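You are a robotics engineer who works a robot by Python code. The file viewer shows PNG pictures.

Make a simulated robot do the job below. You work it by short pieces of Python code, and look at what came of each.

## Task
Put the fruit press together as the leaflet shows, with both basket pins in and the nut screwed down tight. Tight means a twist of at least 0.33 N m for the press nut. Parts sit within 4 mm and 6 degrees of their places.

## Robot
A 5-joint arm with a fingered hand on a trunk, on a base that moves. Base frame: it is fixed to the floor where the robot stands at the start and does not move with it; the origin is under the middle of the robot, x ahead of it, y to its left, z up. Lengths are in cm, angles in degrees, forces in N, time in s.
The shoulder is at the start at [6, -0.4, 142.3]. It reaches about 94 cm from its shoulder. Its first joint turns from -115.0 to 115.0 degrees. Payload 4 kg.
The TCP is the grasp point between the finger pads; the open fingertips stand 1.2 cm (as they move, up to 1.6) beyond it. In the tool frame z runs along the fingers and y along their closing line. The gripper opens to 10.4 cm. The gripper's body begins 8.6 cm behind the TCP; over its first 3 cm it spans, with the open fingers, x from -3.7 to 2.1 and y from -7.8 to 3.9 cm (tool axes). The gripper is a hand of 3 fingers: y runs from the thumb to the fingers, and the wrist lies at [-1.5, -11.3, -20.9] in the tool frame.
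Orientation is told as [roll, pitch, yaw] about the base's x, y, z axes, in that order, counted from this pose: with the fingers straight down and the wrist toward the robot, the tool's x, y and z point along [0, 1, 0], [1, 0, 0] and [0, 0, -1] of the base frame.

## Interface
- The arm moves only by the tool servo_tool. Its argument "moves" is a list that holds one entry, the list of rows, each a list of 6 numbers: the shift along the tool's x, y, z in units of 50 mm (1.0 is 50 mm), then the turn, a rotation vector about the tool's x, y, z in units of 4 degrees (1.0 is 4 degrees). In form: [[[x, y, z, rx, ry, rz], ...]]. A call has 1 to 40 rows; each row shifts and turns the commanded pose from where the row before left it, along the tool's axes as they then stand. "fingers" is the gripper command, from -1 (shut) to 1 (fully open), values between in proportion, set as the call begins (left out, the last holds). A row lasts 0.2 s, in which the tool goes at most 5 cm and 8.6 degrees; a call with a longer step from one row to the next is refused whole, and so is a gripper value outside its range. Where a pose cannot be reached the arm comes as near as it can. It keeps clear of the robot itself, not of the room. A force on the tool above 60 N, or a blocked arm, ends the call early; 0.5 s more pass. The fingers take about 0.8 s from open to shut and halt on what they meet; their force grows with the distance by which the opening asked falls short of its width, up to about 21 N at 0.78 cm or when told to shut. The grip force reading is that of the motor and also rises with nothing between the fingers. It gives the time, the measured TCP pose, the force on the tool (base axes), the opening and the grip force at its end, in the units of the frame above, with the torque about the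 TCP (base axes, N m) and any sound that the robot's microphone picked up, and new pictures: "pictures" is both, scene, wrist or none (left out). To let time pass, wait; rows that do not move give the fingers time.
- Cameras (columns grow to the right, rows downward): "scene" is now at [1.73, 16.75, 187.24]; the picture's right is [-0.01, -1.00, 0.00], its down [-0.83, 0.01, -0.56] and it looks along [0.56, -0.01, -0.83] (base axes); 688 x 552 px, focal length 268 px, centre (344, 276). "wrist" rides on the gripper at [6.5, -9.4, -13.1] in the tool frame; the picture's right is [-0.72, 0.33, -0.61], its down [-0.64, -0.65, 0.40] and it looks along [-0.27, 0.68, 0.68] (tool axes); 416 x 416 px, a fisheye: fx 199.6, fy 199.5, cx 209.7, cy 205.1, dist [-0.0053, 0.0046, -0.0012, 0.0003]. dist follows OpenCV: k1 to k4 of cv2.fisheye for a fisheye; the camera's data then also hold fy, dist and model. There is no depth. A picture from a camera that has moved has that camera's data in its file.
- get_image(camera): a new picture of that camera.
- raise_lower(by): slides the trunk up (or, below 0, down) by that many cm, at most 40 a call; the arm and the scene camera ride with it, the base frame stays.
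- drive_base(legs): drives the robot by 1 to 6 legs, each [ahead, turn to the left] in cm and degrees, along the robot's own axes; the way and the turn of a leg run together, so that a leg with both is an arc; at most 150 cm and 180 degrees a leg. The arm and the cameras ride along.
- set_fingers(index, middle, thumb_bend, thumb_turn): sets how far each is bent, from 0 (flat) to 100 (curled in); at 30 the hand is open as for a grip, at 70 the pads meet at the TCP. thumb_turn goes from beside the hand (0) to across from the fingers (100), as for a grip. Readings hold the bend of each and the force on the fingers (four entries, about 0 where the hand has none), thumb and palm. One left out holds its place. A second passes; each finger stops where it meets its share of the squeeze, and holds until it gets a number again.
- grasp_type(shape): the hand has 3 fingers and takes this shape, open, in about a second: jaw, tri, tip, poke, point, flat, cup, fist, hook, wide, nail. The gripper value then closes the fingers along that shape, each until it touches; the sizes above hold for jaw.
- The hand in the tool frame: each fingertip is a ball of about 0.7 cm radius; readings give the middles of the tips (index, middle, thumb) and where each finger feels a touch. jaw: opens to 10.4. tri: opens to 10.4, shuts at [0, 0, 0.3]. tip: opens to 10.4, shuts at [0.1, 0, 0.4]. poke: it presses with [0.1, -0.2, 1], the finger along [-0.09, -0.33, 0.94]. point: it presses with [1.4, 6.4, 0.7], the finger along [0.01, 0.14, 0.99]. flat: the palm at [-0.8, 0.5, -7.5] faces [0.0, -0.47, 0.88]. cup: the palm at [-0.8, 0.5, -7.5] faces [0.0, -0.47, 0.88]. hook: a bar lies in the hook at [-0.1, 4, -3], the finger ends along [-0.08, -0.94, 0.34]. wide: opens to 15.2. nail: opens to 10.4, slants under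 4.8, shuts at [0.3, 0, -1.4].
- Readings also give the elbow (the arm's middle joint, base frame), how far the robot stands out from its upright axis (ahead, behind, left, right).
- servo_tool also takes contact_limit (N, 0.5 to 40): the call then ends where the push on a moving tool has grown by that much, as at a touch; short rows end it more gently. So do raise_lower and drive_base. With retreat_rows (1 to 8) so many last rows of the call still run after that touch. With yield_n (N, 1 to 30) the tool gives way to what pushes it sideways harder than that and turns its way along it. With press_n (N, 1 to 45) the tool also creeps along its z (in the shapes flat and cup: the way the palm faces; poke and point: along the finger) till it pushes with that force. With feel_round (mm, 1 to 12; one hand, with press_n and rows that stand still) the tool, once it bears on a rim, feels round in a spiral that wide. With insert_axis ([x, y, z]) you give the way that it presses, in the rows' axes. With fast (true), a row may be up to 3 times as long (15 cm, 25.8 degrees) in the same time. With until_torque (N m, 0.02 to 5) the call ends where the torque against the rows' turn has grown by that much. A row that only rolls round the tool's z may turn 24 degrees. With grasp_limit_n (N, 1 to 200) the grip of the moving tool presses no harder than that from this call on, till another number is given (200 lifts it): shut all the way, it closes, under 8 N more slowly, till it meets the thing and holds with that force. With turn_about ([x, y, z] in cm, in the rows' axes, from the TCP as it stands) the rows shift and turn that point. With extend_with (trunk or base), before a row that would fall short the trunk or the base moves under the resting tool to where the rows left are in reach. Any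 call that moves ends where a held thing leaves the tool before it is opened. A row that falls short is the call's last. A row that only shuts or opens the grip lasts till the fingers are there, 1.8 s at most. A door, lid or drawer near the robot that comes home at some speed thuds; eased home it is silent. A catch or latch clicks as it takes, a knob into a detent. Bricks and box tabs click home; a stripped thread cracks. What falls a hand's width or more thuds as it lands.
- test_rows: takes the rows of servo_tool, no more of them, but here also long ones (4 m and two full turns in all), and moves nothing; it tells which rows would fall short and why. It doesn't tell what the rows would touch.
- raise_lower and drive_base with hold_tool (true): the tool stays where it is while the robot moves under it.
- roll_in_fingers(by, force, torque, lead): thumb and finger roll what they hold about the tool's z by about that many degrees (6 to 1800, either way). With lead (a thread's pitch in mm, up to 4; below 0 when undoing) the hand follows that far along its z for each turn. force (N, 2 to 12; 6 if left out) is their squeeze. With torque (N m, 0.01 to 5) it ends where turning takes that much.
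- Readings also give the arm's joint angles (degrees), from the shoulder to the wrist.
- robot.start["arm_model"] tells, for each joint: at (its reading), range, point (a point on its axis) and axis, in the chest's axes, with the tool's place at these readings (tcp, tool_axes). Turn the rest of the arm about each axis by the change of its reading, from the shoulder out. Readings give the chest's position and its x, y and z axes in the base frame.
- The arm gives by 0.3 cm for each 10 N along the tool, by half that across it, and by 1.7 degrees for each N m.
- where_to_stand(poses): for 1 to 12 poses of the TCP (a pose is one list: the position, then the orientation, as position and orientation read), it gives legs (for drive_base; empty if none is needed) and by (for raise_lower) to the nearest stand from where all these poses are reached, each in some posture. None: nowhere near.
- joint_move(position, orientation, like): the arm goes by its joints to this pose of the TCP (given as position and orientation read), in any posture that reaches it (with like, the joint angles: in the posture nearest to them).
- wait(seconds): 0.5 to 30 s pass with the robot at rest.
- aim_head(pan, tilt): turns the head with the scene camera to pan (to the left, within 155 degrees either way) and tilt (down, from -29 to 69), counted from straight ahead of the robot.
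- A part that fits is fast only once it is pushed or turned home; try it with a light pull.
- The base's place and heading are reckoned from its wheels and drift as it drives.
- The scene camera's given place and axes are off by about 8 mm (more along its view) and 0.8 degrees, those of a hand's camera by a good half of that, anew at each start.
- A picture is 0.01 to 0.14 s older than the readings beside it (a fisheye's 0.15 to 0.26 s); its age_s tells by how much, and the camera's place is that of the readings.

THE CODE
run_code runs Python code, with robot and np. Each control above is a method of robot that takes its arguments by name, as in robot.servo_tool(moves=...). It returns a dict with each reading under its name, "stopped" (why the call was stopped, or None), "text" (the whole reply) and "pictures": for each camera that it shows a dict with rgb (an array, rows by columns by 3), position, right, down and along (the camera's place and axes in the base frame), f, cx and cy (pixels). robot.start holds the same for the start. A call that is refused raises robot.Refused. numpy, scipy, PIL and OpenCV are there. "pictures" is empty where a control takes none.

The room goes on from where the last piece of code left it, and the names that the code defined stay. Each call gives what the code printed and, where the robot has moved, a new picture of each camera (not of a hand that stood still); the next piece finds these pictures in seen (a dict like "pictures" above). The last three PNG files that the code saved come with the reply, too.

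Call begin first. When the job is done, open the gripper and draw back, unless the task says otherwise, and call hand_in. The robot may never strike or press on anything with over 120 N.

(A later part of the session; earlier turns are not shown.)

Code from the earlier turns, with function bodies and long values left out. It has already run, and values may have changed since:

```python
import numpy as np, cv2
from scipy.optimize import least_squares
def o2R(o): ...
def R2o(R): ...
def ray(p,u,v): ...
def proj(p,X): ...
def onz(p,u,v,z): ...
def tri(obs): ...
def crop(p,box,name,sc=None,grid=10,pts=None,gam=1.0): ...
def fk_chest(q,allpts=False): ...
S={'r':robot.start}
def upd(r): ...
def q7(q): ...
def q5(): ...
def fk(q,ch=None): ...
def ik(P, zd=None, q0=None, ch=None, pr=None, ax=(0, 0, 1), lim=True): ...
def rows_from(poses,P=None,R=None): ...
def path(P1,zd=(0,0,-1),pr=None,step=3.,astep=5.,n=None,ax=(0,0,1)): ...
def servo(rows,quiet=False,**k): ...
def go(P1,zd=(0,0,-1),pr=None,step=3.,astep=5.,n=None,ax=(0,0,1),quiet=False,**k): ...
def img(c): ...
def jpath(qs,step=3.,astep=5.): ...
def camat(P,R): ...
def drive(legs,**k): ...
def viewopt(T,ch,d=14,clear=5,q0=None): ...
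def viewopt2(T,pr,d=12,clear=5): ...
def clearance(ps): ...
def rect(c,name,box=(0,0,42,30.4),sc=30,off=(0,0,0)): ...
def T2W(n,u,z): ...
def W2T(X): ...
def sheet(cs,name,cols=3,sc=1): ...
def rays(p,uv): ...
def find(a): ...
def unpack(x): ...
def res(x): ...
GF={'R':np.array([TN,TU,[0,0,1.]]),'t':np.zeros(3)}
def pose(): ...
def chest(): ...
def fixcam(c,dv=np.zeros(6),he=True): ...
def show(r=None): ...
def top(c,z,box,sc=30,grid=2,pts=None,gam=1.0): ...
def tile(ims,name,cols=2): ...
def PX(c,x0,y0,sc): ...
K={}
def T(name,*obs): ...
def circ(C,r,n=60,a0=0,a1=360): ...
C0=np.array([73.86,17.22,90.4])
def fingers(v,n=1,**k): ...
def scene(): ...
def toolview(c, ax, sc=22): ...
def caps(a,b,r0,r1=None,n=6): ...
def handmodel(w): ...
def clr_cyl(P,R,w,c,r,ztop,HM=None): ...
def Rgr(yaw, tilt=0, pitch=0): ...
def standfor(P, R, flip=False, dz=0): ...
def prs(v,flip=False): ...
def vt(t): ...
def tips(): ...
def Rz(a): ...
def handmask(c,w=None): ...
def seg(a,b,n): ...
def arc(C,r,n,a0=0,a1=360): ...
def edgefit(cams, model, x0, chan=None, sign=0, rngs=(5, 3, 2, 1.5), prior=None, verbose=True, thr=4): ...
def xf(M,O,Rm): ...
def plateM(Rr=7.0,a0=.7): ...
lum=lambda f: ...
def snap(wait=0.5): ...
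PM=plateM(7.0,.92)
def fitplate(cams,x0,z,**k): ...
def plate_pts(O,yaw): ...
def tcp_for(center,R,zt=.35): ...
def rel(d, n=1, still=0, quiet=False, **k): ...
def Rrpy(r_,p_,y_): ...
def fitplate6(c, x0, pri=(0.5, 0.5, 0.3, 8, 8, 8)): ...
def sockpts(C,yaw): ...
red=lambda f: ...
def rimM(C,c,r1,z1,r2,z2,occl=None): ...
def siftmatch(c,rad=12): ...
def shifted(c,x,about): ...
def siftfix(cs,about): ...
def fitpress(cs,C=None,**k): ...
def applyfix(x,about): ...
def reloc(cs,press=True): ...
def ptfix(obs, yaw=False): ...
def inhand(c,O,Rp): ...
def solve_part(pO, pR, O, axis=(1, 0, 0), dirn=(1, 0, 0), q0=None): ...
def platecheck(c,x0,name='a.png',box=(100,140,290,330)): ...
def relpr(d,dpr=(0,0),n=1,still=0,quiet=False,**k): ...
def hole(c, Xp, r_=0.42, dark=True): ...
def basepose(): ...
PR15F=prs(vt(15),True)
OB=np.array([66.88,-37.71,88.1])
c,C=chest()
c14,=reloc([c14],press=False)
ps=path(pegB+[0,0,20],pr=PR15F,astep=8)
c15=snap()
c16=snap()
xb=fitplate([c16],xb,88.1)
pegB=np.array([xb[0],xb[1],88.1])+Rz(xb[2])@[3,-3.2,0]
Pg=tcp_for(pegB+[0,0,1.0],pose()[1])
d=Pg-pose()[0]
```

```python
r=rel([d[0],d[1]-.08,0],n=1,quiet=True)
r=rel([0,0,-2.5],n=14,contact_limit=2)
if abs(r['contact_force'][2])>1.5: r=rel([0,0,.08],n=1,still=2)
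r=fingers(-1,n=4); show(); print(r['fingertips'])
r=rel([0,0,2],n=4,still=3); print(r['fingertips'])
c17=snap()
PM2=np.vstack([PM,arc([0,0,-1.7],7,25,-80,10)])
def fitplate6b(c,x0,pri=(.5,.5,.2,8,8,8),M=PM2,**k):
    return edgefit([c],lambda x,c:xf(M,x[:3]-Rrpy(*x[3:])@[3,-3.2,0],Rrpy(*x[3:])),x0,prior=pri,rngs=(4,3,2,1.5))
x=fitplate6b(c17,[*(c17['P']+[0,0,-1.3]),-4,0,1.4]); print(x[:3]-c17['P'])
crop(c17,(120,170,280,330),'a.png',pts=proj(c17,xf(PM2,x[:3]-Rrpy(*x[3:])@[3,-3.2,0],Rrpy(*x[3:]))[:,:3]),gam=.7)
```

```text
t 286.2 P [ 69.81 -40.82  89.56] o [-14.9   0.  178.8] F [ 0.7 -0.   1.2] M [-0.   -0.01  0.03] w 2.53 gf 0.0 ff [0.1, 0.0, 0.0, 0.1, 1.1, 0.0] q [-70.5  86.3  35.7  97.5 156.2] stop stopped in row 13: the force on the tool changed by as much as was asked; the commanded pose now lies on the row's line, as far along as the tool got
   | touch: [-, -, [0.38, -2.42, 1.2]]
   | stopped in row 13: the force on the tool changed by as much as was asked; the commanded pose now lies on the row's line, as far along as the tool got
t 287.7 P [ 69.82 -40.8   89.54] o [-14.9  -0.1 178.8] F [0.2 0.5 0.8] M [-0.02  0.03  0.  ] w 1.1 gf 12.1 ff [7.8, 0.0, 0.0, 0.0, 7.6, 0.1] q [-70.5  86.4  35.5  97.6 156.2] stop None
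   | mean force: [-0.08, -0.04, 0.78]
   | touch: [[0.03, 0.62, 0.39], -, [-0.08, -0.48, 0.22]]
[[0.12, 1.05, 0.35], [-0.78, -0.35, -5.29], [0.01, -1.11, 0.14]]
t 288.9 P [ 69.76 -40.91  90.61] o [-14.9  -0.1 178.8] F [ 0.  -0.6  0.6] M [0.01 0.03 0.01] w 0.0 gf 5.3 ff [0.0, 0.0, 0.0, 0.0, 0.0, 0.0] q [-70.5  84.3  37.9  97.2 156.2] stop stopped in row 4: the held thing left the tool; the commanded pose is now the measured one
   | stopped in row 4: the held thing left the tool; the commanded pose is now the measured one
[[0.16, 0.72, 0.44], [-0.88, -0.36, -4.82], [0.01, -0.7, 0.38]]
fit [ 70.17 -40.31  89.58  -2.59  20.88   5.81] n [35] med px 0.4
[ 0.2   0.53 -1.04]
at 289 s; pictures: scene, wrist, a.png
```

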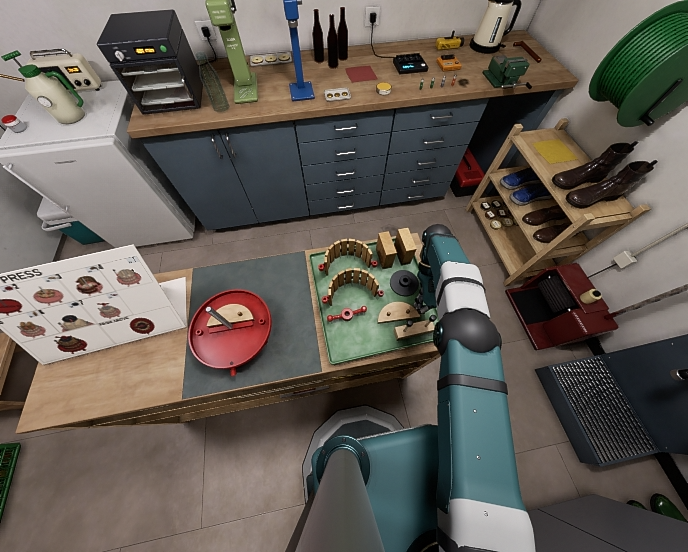

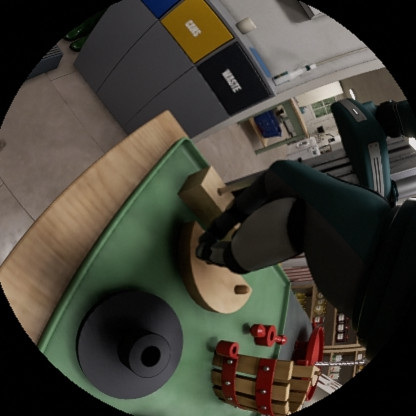

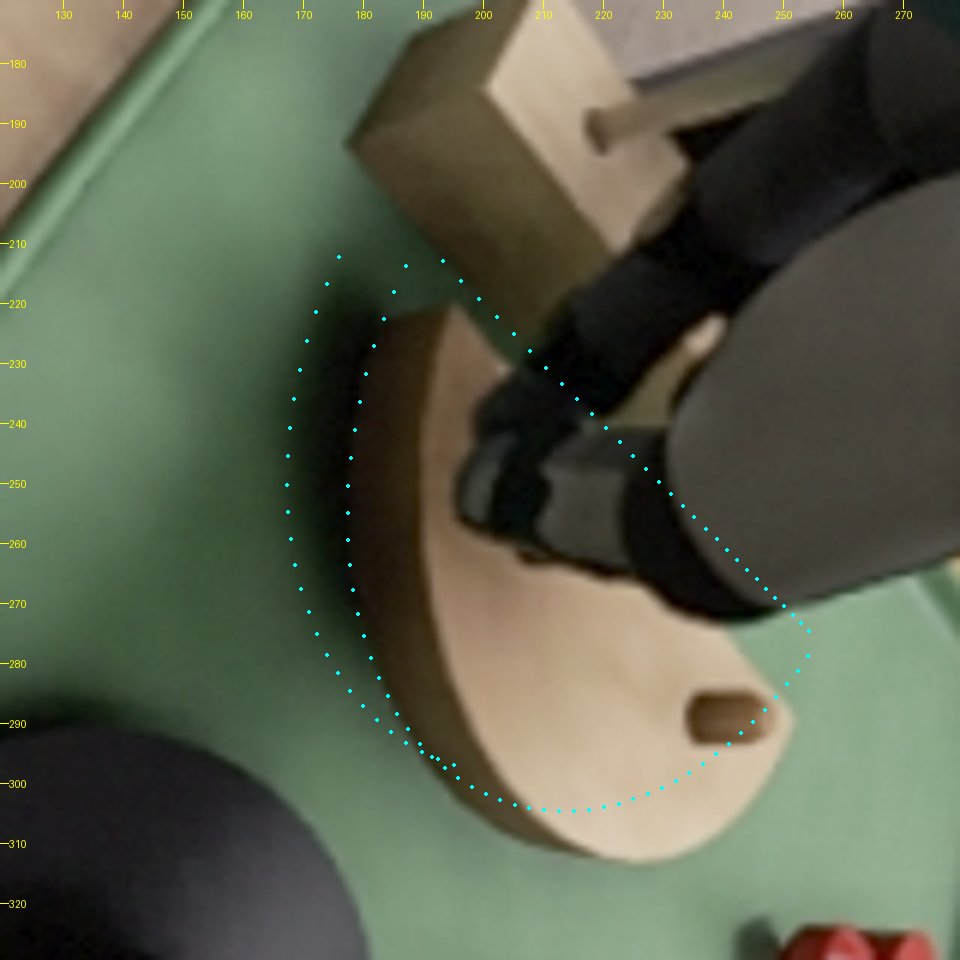

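```python
r=rel([0,0,6],n=5,quiet=True); r=fingers(-.4)
r=go([71,-36,100],pr=PR15F,step=2,quiet=True); c18=snap()
r=go([72,-30,104],pr=(205,160),step=2,quiet=True); c19=snap()
xb=fitplate([c18],[67,-35,2],88.1,rngs=(12,8,5,3,2)); xb2=fitplate([c19],xb,88.1)
tile([top(c_,88.1,(58,80,-48,-22),sc=25,pts=plate_pts([xb[0],xb[1],88.1],xb[2])) for c_ in (c18,c19)],'a.png')
crop(c16,(170,232,206,262),'b.png',sc=20,gam=.6,grid=5)
```

```text
fit [ 66.4  -34.87  -3.02] n [80] med px 0.07
fit [ 66.21 -34.72  -2.96] n [80] med px 0.15
at 296 s; pictures: scene, wrist, a.png, b.png
```

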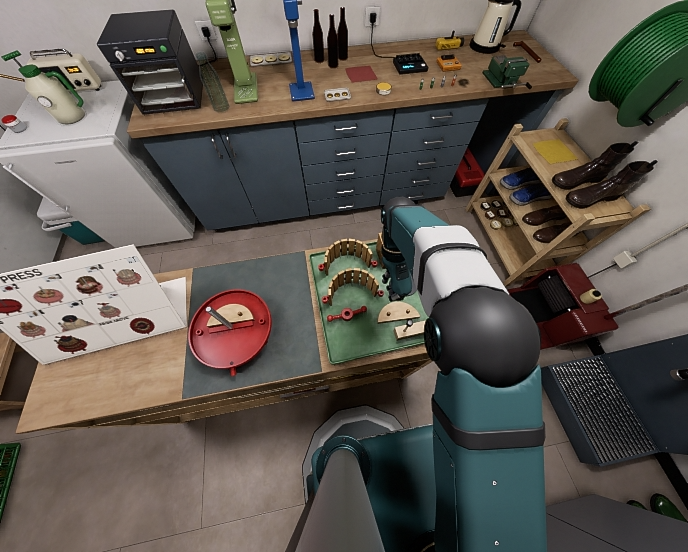

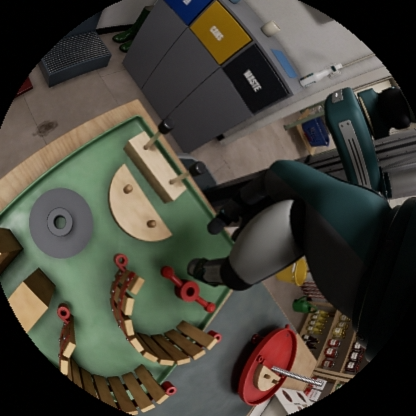

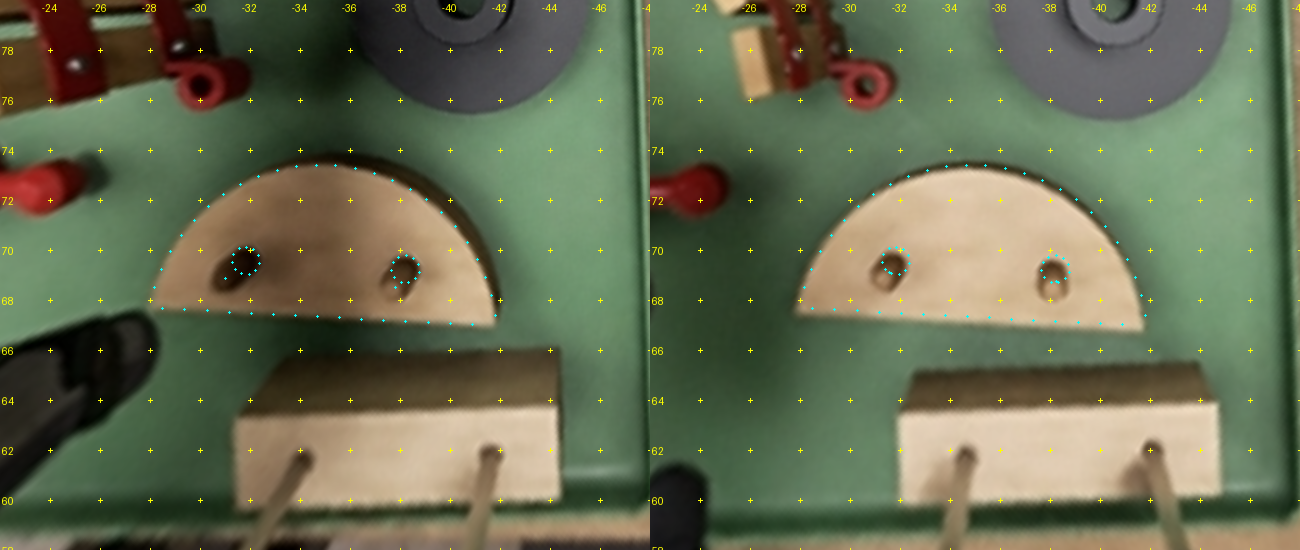

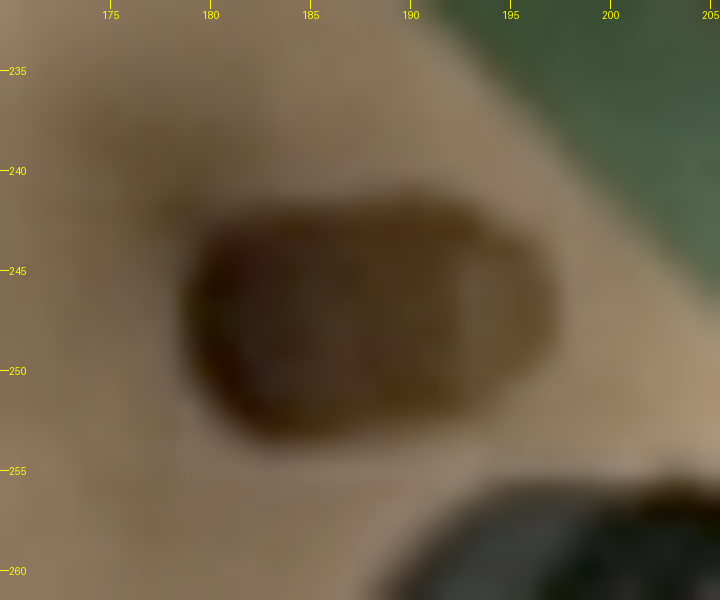

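```python
xb=(xb+xb2)/2
pegB=np.array([xb[0],xb[1],88.1])+Rz(xb[2])@[3,-3.2,0]
q,e=ik(pegB+[0,0,1.3],pr=PR15F); Pg=tcp_for(pegB+[0,0,1.0],fk(q)[1])
r=fingers(-.5)
r=go(Pg+[0,0,9],pr=PR15F,step=2,quiet=True)
r=go(Pg+[0,0,2],pr=PR15F,step=1.0,contact_limit=3); c16=snap(); xb=fitplate([c16],xb,88.1)
pegB=np.array([xb[0],xb[1],88.1])+Rz(xb[2])@[3,-3.2,0]; Pg=tcp_for(pegB+[0,0,1.0],pose()[1]); d=Pg-pose()[0]; print(d)
assert np.abs(d[:2]).max()<.5
r=rel([d[0],d[1]+.05,0],n=1,quiet=True)
r=rel([0,0,-2.5],n=14,contact_limit=2)
r=fingers(-1,n=6,grasp_limit_n=6); show(); print(r['fingertips'])
r=rel([1.3,0,0],n=5,still=2,contact_limit=5); print(r['fingertips'])
c17=snap(); xb=fitplate([c17],xb+[1.3,0,0],88.1)
```

```text
t 302.0 P [ 69.25 -38.19  91.48] o [ -14.9   -0.2 -178.9] F [-0.4  0.4 -0.2] M [-0.01  0.    0.  ] w 2.6 gf 0.1 ff [0.0, 0.1, 0.0, 0.0, 0.1, 0.0] q [-73.   78.7  48.1  92.8 156.3] stop None
fit [ 66.42 -34.37  -4.48] n [64] med px 0.17
[ 0.09  0.28 -2.04]
t 306.3 P [ 69.43 -37.77  89.63] o [ -14.8    0.3 -178.5] F [ 1.2 -0.1  0.9] M [-0.02 -0.05  0.  ] w 2.66 gf 0.0 ff [0.1, 0.1, 0.1, 0.1, 0.7, 0.1] q [-73.4  81.5  45.6  92.1 156.2] stop stopped in row 13: the force on the tool changed by as much as was asked; the commanded pose now lies on the row's line, as far along as the tool got
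   | touch: [-, -, [0.39, -2.42, 1.22]]
   | stopped in row 13: the force on the tool changed by as much as was asked; the commanded pose now lies on the row's line, as far along as the tool got
t 308.2 P [ 69.39 -37.88  89.55] o [ -14.8    0.2 -178.5] F [0.2 0.2 0.7] M [0.   0.04 0.01] w 1.42 gf 6.2 ff [3.2, 0.1, 0.0, 0.0, 3.2, 0.0] q [-73.4  81.4  45.8  92.  156.2] stop None
   | mean force: [0.23, 0.4, 1.17]
   | touch: [[0.14, 0.83, 0.39], -, [0.1, -0.36, 0.26]]
[[0.04, 1.42, 0.36], [-0.82, -0.24, -5.42], [0.01, -0.92, 0.17]]
t 309.8 P [ 70.73 -37.86  89.56] o [ -14.9    0.1 -178. ] F [0.4 0.2 0.1] M [ 0.   -0.02  0.  ] w 1.29 gf 6.3 ff [4.7, 0.0, 0.0, 0.1, 4.1, 0.0] q [-73.8  85.4  37.6  96.5 156.1] stop None
   | mean force: [-0.28, 0.16, 1.1]
   | touch: [[0.19, 1.02, 0.43], -, [0.05, -0.35, 0.22]]
[[0.04, 1.42, 0.36], [-0.81, -0.19, -5.88], [0.01, -0.92, 0.17]]
fit [ 67.33 -34.56  -2.64] n [51] med px 0.2
at 310 s; pictures: scene, wrist
```

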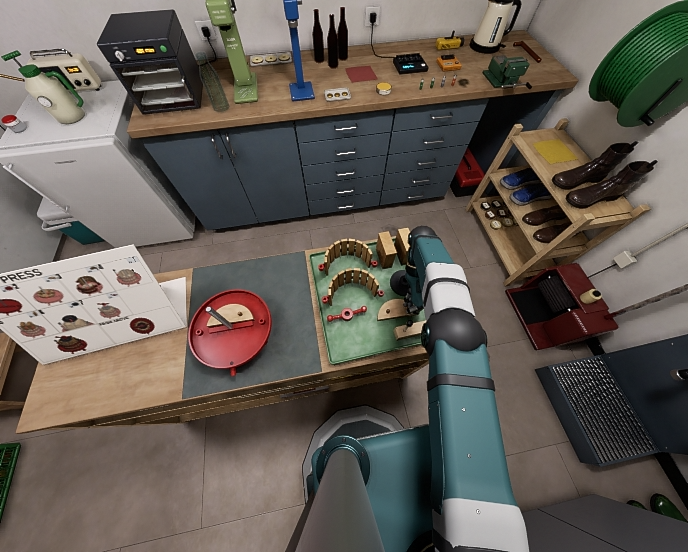

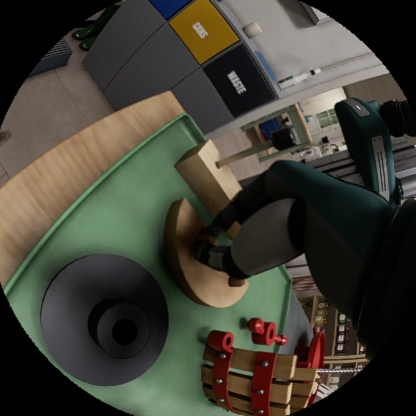

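```python
r=fingers(-.5,n=2,grasp_limit_n=200); r=rel([0,0,4],n=4,quiet=True); r=go([71.3,-35,101],pr=PR15F,step=2,quiet=True)
upd(robot.grasp_type(shape='tri')); r=fingers(.42); print(r['grip_width'])
c18=snap(); xb=fitplate([c18],xb,88.1)
def solve_grasp(center,yaw,q0=None,zt=.35):
    yd=np.array([np.cos(np.radians(yaw)),np.sin(np.radians(yaw)),0])
    def f(q):
        P,R=fk(q); return np.r_[P+R[:,2]*zt-center,(R[:,1]-yd)*30]
    o=least_squares(f,q5() if q0 is None else q0); q=o.x; P,R=fk(q); print('q',q,'P',P,'o',R2o(R),'res',np.abs(o.fun).max().round(3))
    return P,(q[1]+q[2]+q[3],q[4]),R
ctr=np.array([xb[0],xb[1],87.5])+Rz(xb[2])@[3.96,-.4,0]
Pg,pr,Rg=solve_grasp(ctr,180+xb[2])
print('pins',clr_cyl(Pg,Rg,7.2,K['pinL'],.85,97.8),clr_cyl(Pg,Rg,7.2,K['pinR'],.85,97.8),'lug',clr_cyl(Pg,Rg,7.2,K['N_lugR'],1,89.7),'slat',clr_cyl(Pg,Rg,7.2,K['N_s9'],1.6,95.7),'block',clr_cyl(Pg,Rg,7.2,[89,-36.4],2.6,96.4))
r=go(Pg+[0,0,10],pr=pr,quiet=True)
r=go(Pg+[0,0,3.5],pr=pr,step=1,contact_limit=3); c19=snap(); xb=fitplate([c19],xb,88.1)
crop(c19,(100,140,300,340),'a.png',pts=proj(c19,np.vstack([tips(),plate_pts([xb[0],xb[1],88.1],xb[2])])),gam=.7); print(tips())
```

```text
7.47
fit [ 67.35 -34.87  -1.33] n [80] med px 0.13
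q [-76.98  86.13  38.47  93.44 164.42] P [ 71.3  -35.42  87.85] o [ -9.53  -0.   178.66] res 0.001
pins (np.float64(1.4), [-0.9, 5.2, -1.3]) (np.float64(4.39), [0.9, 4.9, -3.6]) lug (np.float64(2.71), [0.0, -4.8, -1.8]) slat (np.float64(4.32), [0.0, -4.8, -1.8]) block (np.float64(6.18), [-1.5, -10.0, -13.8])
t 321.0 P [ 71.33 -35.55  91.34] o [ -9.5   0.3 178.8] F [0.5 0.8 0.5] M [-0.01  0.01  0.01] w 7.43 gf 0.0 ff [0.1, 0.0, 0.1, 0.0, 0.0, 0.0] q [-77.1  80.4  44.1  93.3 164.4] stop None
fit [ 67.17 -34.82  -1.51] n [49] med px 0.14
[[ 66.98 -36.28  90.74]
 [ 66.89 -34.52  91.15]
 [ 75.79 -35.56  91.05]]
at 321 s; pictures: scene, wrist, a.png
```

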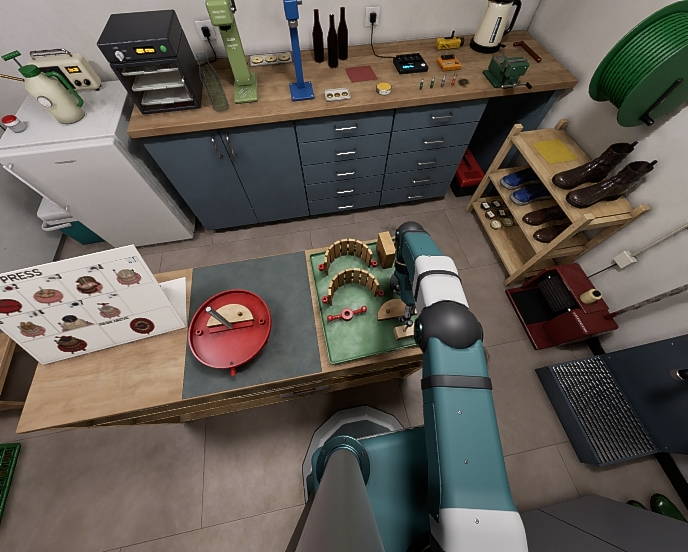

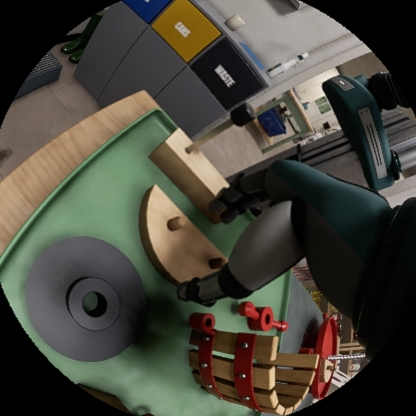

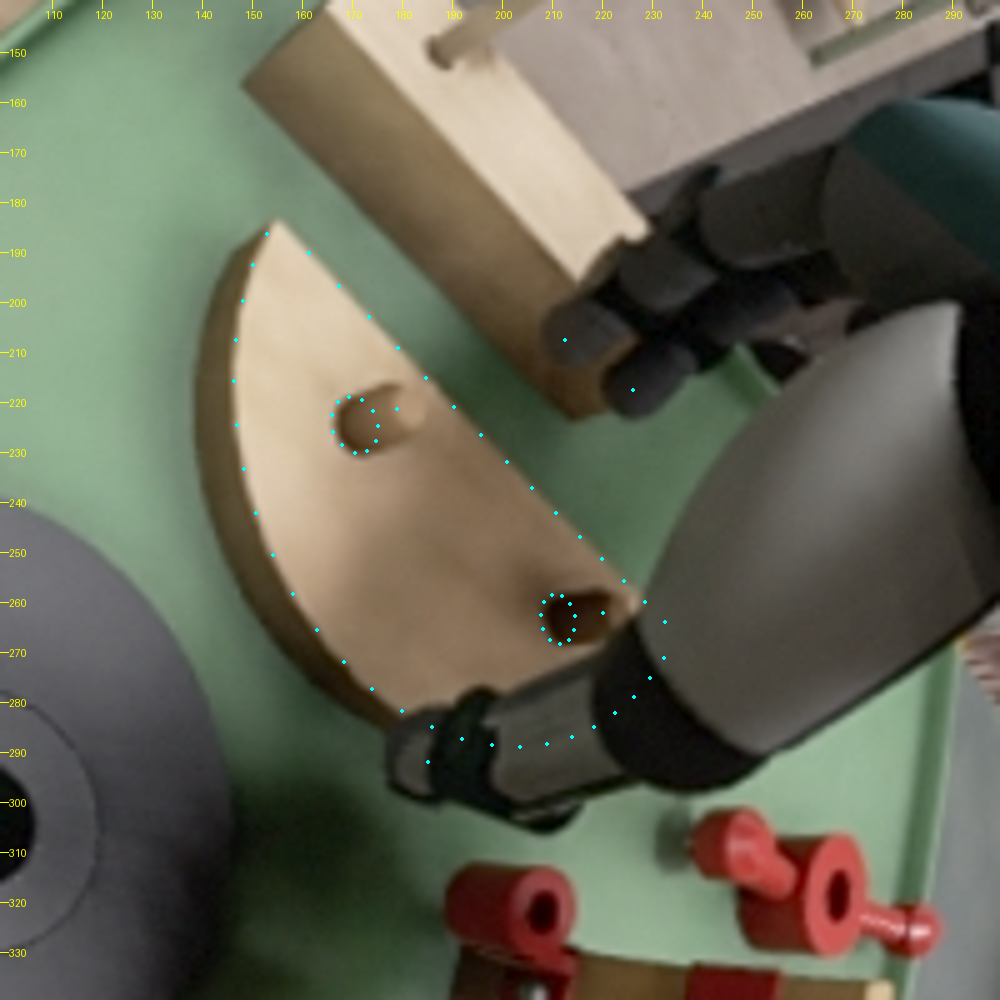

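```python
r=rel([-.12,.3,0],n=1,quiet=True)
r=rel([0,0,-4.2],n=20,contact_limit=2)
if r['stopped']: r=rel([0,0,.1],n=1,quiet=True)
print(tips())
assert pose()[0][2]<88.3
r=fingers(-1,n=8); show(); print(r['fingertips'])
r=rel([0,0,2],n=4,still=5); print(r['fingertips'])
c20=snap()
def fitplate6c(c,x0,M=PM2,pri=(.5,.5,.15,8,8,8)):
    return edgefit([c],lambda x,c:xf(M,x[:3],Rrpy(*x[3:])),x0,prior=pri,rngs=(4,3,2,1.5))
x=fitplate6c(c20,[xb[0],xb[1],90.1,0,0,-1.4]); print(x[:3]-c20['P'])
crop(c20,(100,140,300,340),'a.png',pts=proj(c20,xf(PM2,x[:3],Rrpy(*x[3:]))[:,:3]),gam=.7)
```

```text
t 326.3 P [ 71.29 -34.96  87.79] o [ -9.3   0.1 179. ] F [ 0.2 -0.2  1.6] M [ 0.03  0.01 -0.03] w 7.36 gf 0.0 ff [0.7, 0.0, 0.1, 0.0, 0.0, 0.0] q [-77.6  85.7  39.6  92.7 164.8] stop stopped in row 19: the force on the tool changed by as much as was asked; the commanded pose now lies on the row's line, as far along as the tool got
   | touch: [[1.36, 4.62, 1.07], -, -]
   | stopped in row 19: the force on the tool changed by as much as was asked; the commanded pose now lies on the row's line, as far along as the tool got
[[ 66.81 -35.72  87.32]
 [ 66.72 -33.96  87.72]
 [ 75.62 -34.96  87.63]]
t 329.4 P [ 71.16 -34.96  87.91] o [ -9.3   0.2 179. ] F [-0.2  0.1 -0.1] M [ 0.01 -0.04  0.02] w 5.29 gf 20.7 ff [10.2, 10.1, 0.0, 0.0, 20.0, 0.1] q [-77.6  85.2  40.4  92.2 164.8] stop None
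   | mean force: [-0.21, 0.02, 0.0]
   | touch: [[0.97, 2.85, 0.39], [-0.9, 2.9, 0.41], [0.02, -3.12, 0.26]]
[[0.88, 3.32, 0.41], [-0.93, 3.3, 0.38], [0.06, -3.74, 0.34]]
t 331.3 P [ 71.31 -34.94  89.83] o [ -9.3   0.2 179. ] F [-0.   0.3 -0.4] M [0.   0.   0.01] w 5.26 gf 21.0 ff [10.5, 10.4, 0.0, 0.1, 20.9, 0.0] q [-77.5  82.1  43.2  92.5 164.7] stop None
   | mean force: [-0.07, 0.28, -1.02]
   | touch: [[0.91, 2.86, 0.38], [-0.91, 2.98, 0.36], [0.04, -3.18, 0.32]]
[[0.88, 3.32, 0.41], [-0.94, 3.39, 0.34], [0.06, -3.74, 0.34]]
fit [ 67.32 -34.95  90.16   0.73  -0.01  -1.86] n [57] med px 0.08
[-3.99 -0.01  0.33]
at 332 s; pictures: scene, wrist, a.png
```

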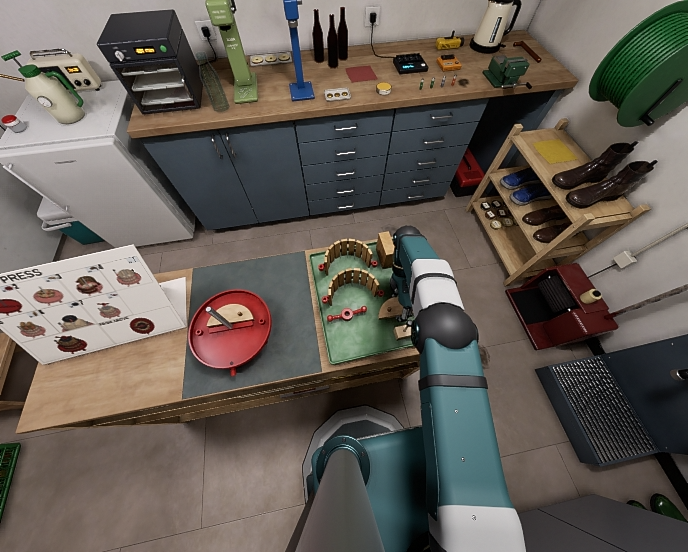

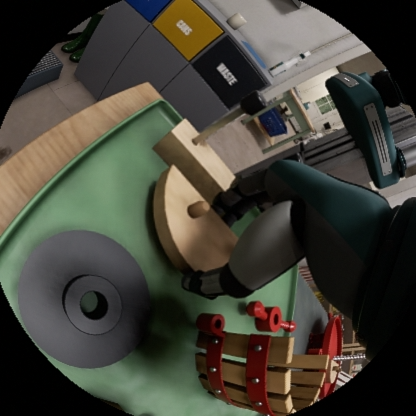

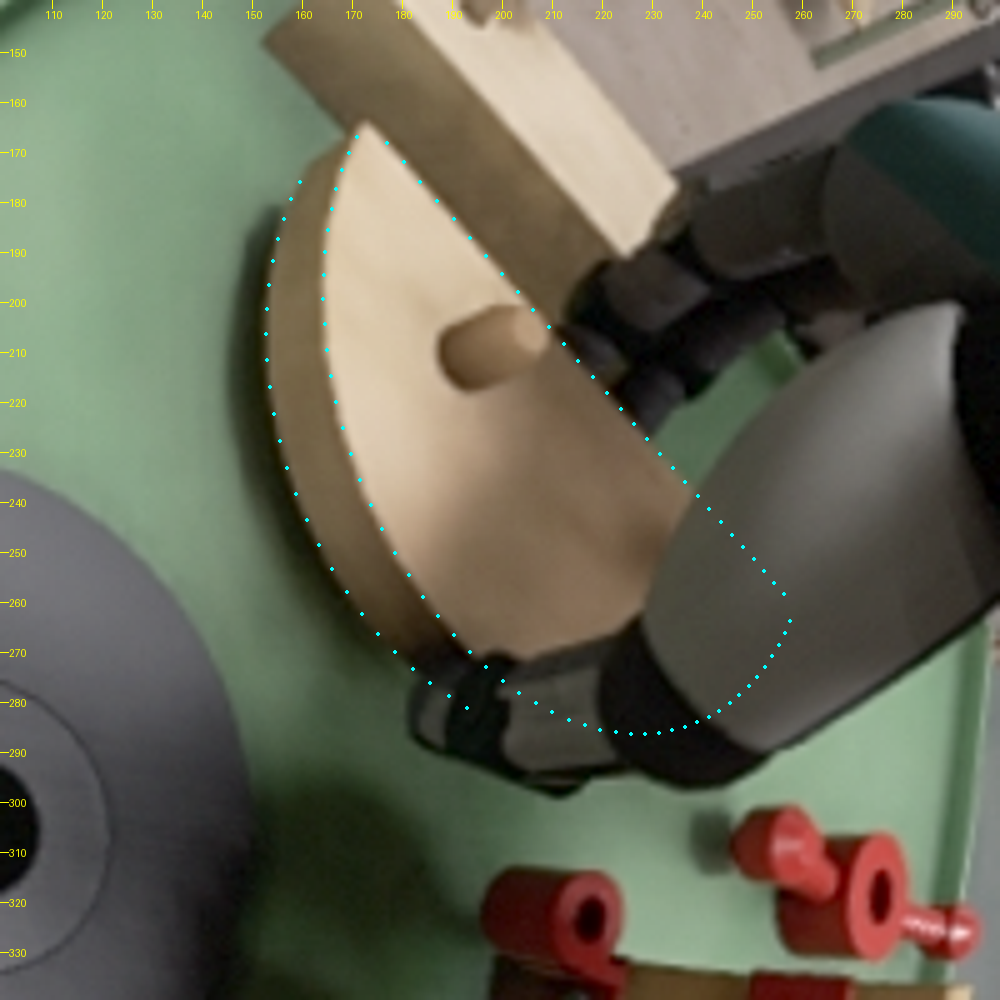

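```python
pO,pR=inhand(c20,x[:3],Rrpy(*x[3:]))
vdown=pR@[0,0,-1]; prN=prs(vdown); print(prN)
r=rel([0,0,18],n=10,quiet=True)
r=go([64,-32,109],pr=prN,astep=7); print(r['fingertips'])
Rp=Rz(180); Rt=Rp@pR.T; Pt=C0+[-2,2.6,1.8]-Rt@pO
xs,e=standfor(Pt,Rt); print(xs,e,Pt,[clr_cyl(Pt+[0,0,dz],Rt,7,C0,.7,106.55) for dz in (0,3,6,10)])
r=drive([[float(xs[5]),0]]); print(basepose())
r=go([72,10,112],pr=prN,quiet=True); c21=snap(); c21,=reloc([c21])
crop(c21,(0,130,220,350),'a.png',pts=proj(c21,sockpts(C0,0)),gam=.8)
```

```text
[142.34 -14.14]
t 342.7 P [ 63.98 -31.85 109.11] o [-8.2  0.4 -2.2] F [-0.1  0.  -1.3] M [0.01 0.01 0.  ] w 5.13 gf 20.7 ff [10.5, 9.7, 0.1, 0.0, 20.4, 0.0] q [-77.6  16.9 132.6  -6.9 -13.6] stop None
   | touch: [[0.95, 2.91, 0.46], [-0.82, 2.94, 0.36], [0.02, -3.25, 0.25]]
[[0.88, 3.32, 0.41], [-0.8, 3.41, 0.45], [-0.03, -3.56, 0.28]]
[-80.28  48.1  121.99 -27.76 -14.12 -50.07] 0.0 [67.87 19.68 91.87] [(np.float64(0.46), [-0.9, 5.1, -1.3]), (np.float64(0.46), [-0.9, 5.1, -1.3]), (np.float64(0.46), [-0.9, 5.1, -1.3]), (np.float64(0.46), [-0.9, 5.1, -1.3])]
t 345.8 P [ 64.4   17.55 108.95] o [-8.1  0.3 -2. ] F [ 0.4 -0.4 -1.2] M [0.03 0.   0.01] w 5.13 gf 21.6 ff [10.6, 9.8, 0.0, 0.1, 20.4, 0.0] q [-77.6  16.9 132.6  -6.9 -13.6] stop None
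   | touch: [[0.86, 2.83, 0.42], [-0.78, 2.96, 0.41], [0.01, -3.18, 0.3]]
base [8.8, 37.1, -72.7] out [28.6, 28.6, 51.7, 32.6]
[ 19.48  33.26 -90.44]
sift [-0.17  0.04 -0.14] n [158] near 8 med 0.39
fit [73.93 17.21] n [88] med px 0.31
fix [-0.15  0.14 -0.14]
at 347 s; pictures: scene, wrist, a.png
```

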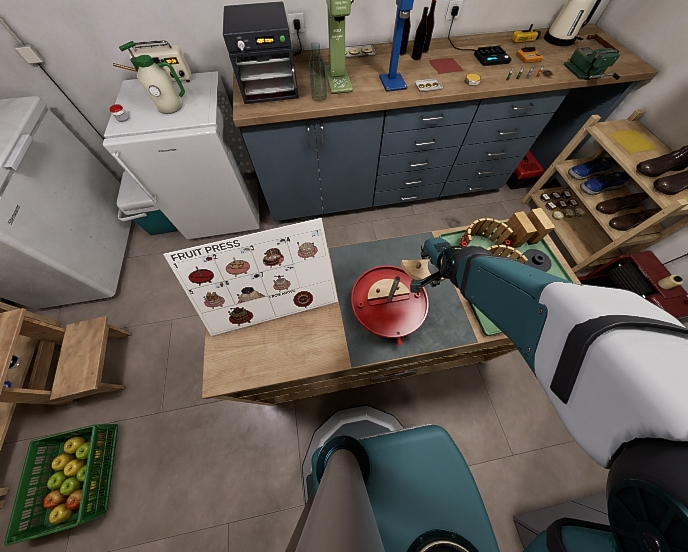

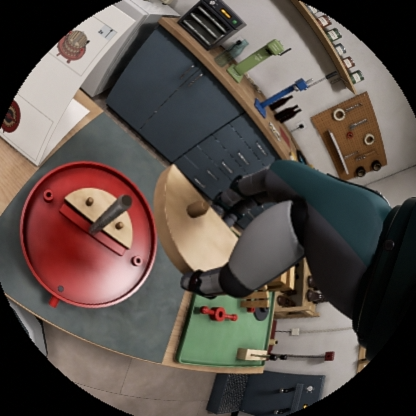

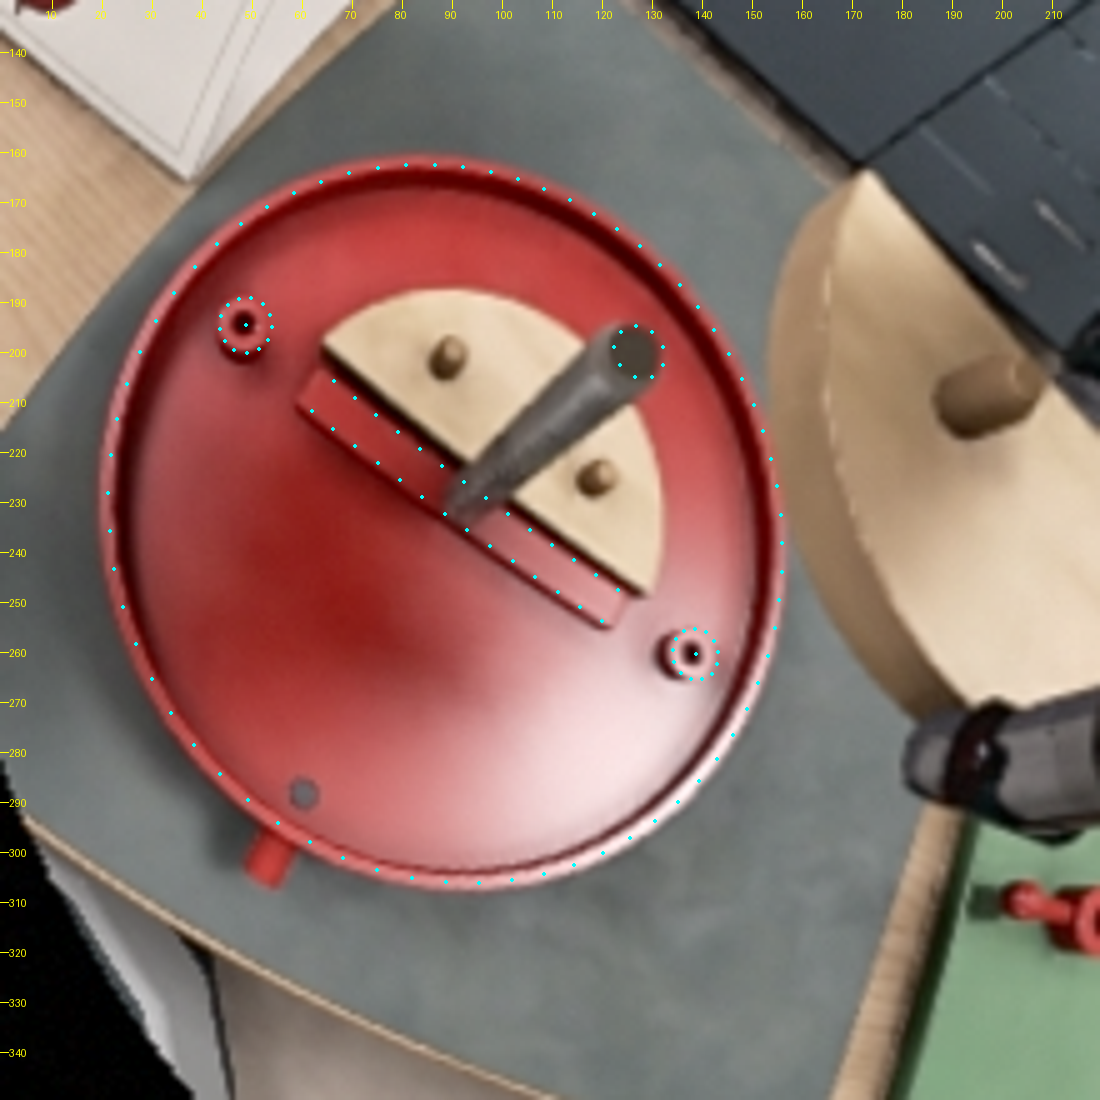

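```python
def solve_level(pO,pR,O,q0=None):
    return solve_part(pO,pR,O,axis=(0,0,1),dirn=(0,0,1),q0=q0)
Pt,pr,Rt=solve_level(pO,pR,C0+[-2.1,2.7,1.8])
r=go(Pt+[-1,0.5,20],pr=pr,quiet=True)
r=go(Pt+[-.3,0.3,5],pr=pr,step=1.2,contact_limit=3,quiet=True)
r=go(Pt+[0,0,1.5],pr=pr,step=.6,contact_limit=3); c22=snap(); print(tips()-C0)
x=fitplate6c(c22,[*(c22['P']+c22['R']@pO),0,0,180]); print(x[:3]-C0)
crop(c22,(100,120,320,340),'a.png',pts=proj(c22,np.vstack([sockpts(C0,0),xf(PM2,x[:3],Rrpy(*x[3:]))[:,:3]])),gam=.7)
```

```text
q [-80.69  48.31 121.78 -27.75 -14.12] P [67.77 19.75 91.87] part rpy [   0.     -0.   -179.49] res 0.0
t 357.9 P [67.86 19.71 93.44] o [-8.6  0.3  1.3] F [-1.2 -0.2  0.1] M [0. 0. 0.] w 5.07 gf 20.8 ff [11.2, 9.7, 0.0, 0.1, 20.7, 0.1] q [-80.7  45.4 122.8 -26.  -14.1] stop None
   | touch: [[0.94, 3.01, 0.39], [-0.94, 3.02, 0.46], [-0.1, -3.26, 0.27]]
[[-2.75  3.35  2.45]
 [-2.6   1.6   2.53]
 [-9.67  2.25  2.79]]
fit [ 71.63  19.75  93.86  -1.3   -0.86 180.49] n [54] med px 0.07
[-2.23  2.53  3.46]
at 358 s; pictures: scene, wrist, a.png
```

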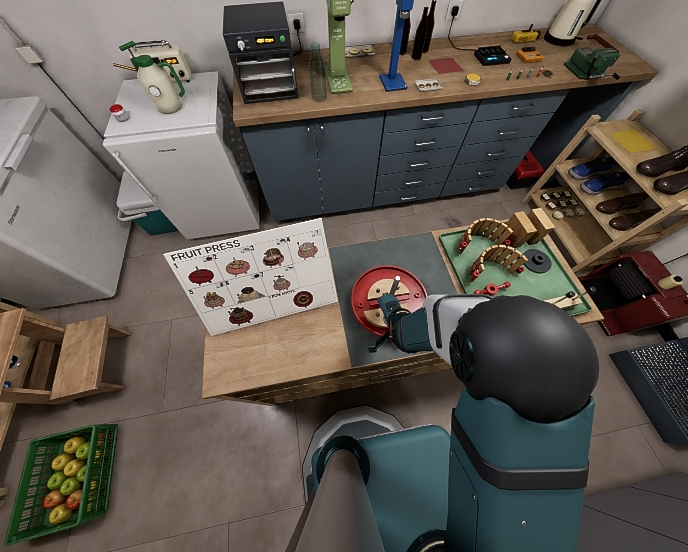

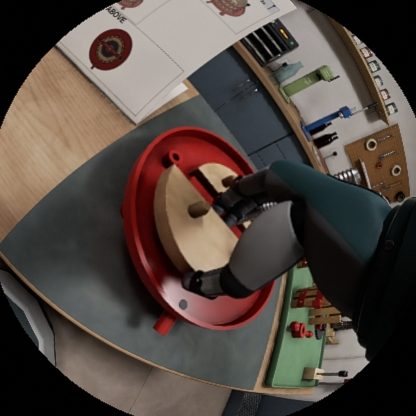

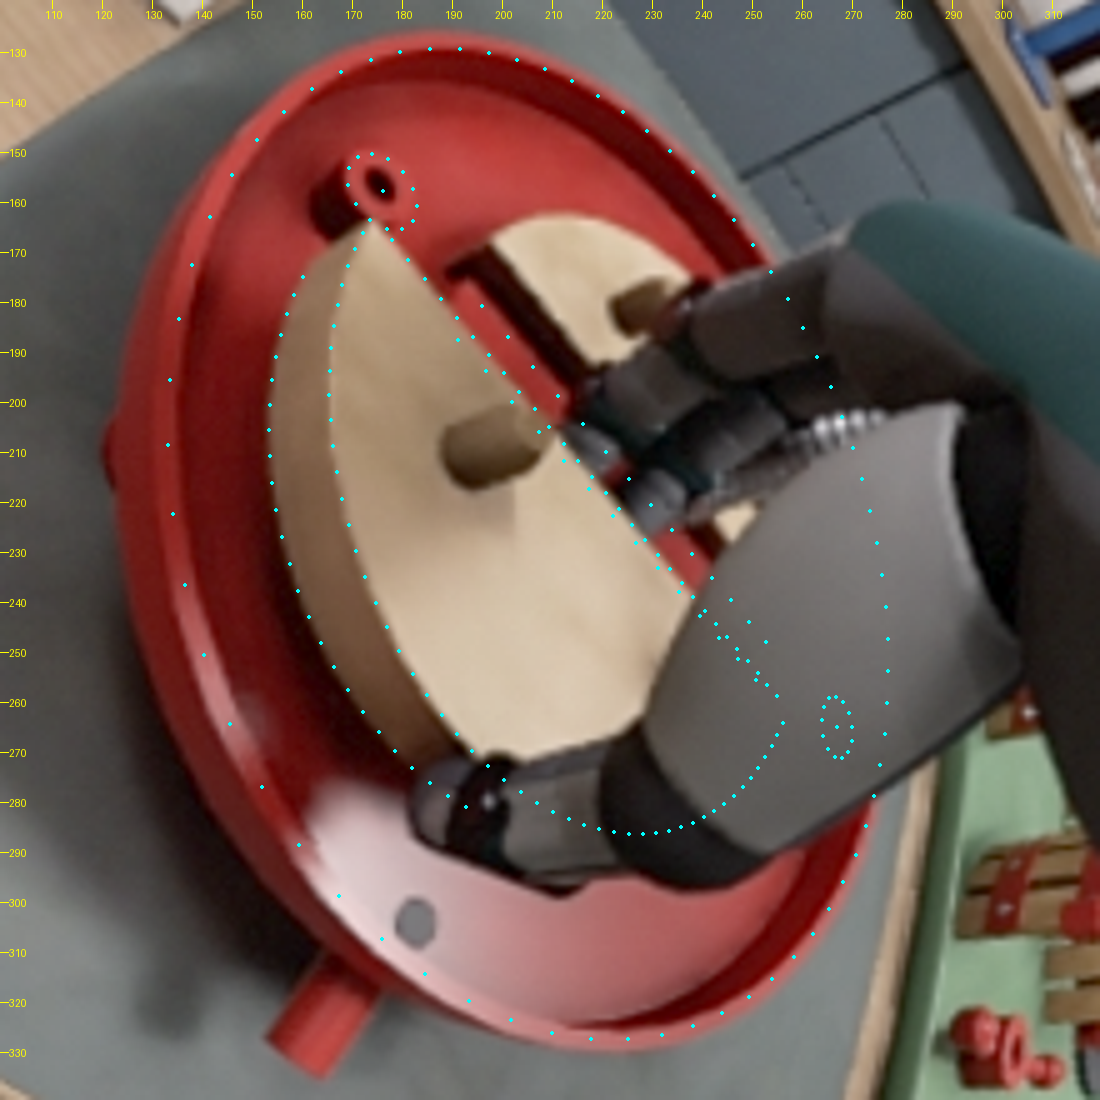

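```python
r=rel([0.1,0,-2.2],n=12,contact_limit=3)
assert r['stopped'] and pose()[0][2]<92.4
r=fingers(.33,n=3); show()
r=rel([0,0,3],n=6,contact_limit=4); 
r=rel([-.5,0.3,7],n=5,quiet=True)
upd(robot.grasp_type(shape='tip')); r=fingers(-.5)
c23=snap(); xf_=fitplate([c23],[71.7,19.8,180],92.2); print(xf_[:2]-C0[:2])
crop(c23,(60,120,280,340),'a.png',pts=proj(c23,np.vstack([sockpts(C0,0),plate_pts([xf_[0],xf_[1],92.2],xf_[2])])),gam=.7)
```

```text
t 361.2 P [67.92 19.85 91.87] o [-8.6  0.1  1.4] F [0.5 0.7 1.9] M [-0.04 -0.07  0.01] w 5.07 gf 21.3 ff [10.5, 10.2, 0.0, 0.0, 20.1, 0.0] q [-80.7  48.3 121.7 -27.8 -14.1] stop stopped in row 11: the force on the tool changed by as much as was asked; the commanded pose now lies on the row's line, as far along as the tool got
   | touch: [[0.88, 2.97, 0.38], [-0.83, 2.95, 0.41], [-0.06, -3.14, 0.26]]
   | stopped in row 11: the force on the tool changed by as much as was asked; the commanded pose now lies on the row's line, as far along as the tool got
t 362.5 P [67.9  19.86 91.85] o [-8.6  0.2  1.3] F [-0.3 -0.2  0.4] M [-0.02  0.02  0.  ] w 6.91 gf 0.0 ff [0.0, 0.0, 0.0, 0.0, 0.0, 0.0] q [-80.7  48.3 121.6 -27.6 -14.1] stop None
   | mean force: [0.32, 0.1, 0.18]
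t 364.2 P [67.72 19.87 94.98] o [-8.6  0.2  1.3] F [ 0.2 -0.2  1.2] M [-0.01  0.03  0.01] w 6.91 gf 0.0 ff [0.0, 0.1, 0.0, 0.0, 0.0, 0.0] q [-80.7  43.1 123.6 -24.4 -14.1] stop None
fit [ 71.62  19.79 181.01] n [70] med px 0.09
[-2.24  2.57]
at 369 s; pictures: scene, wrist, a.png
```

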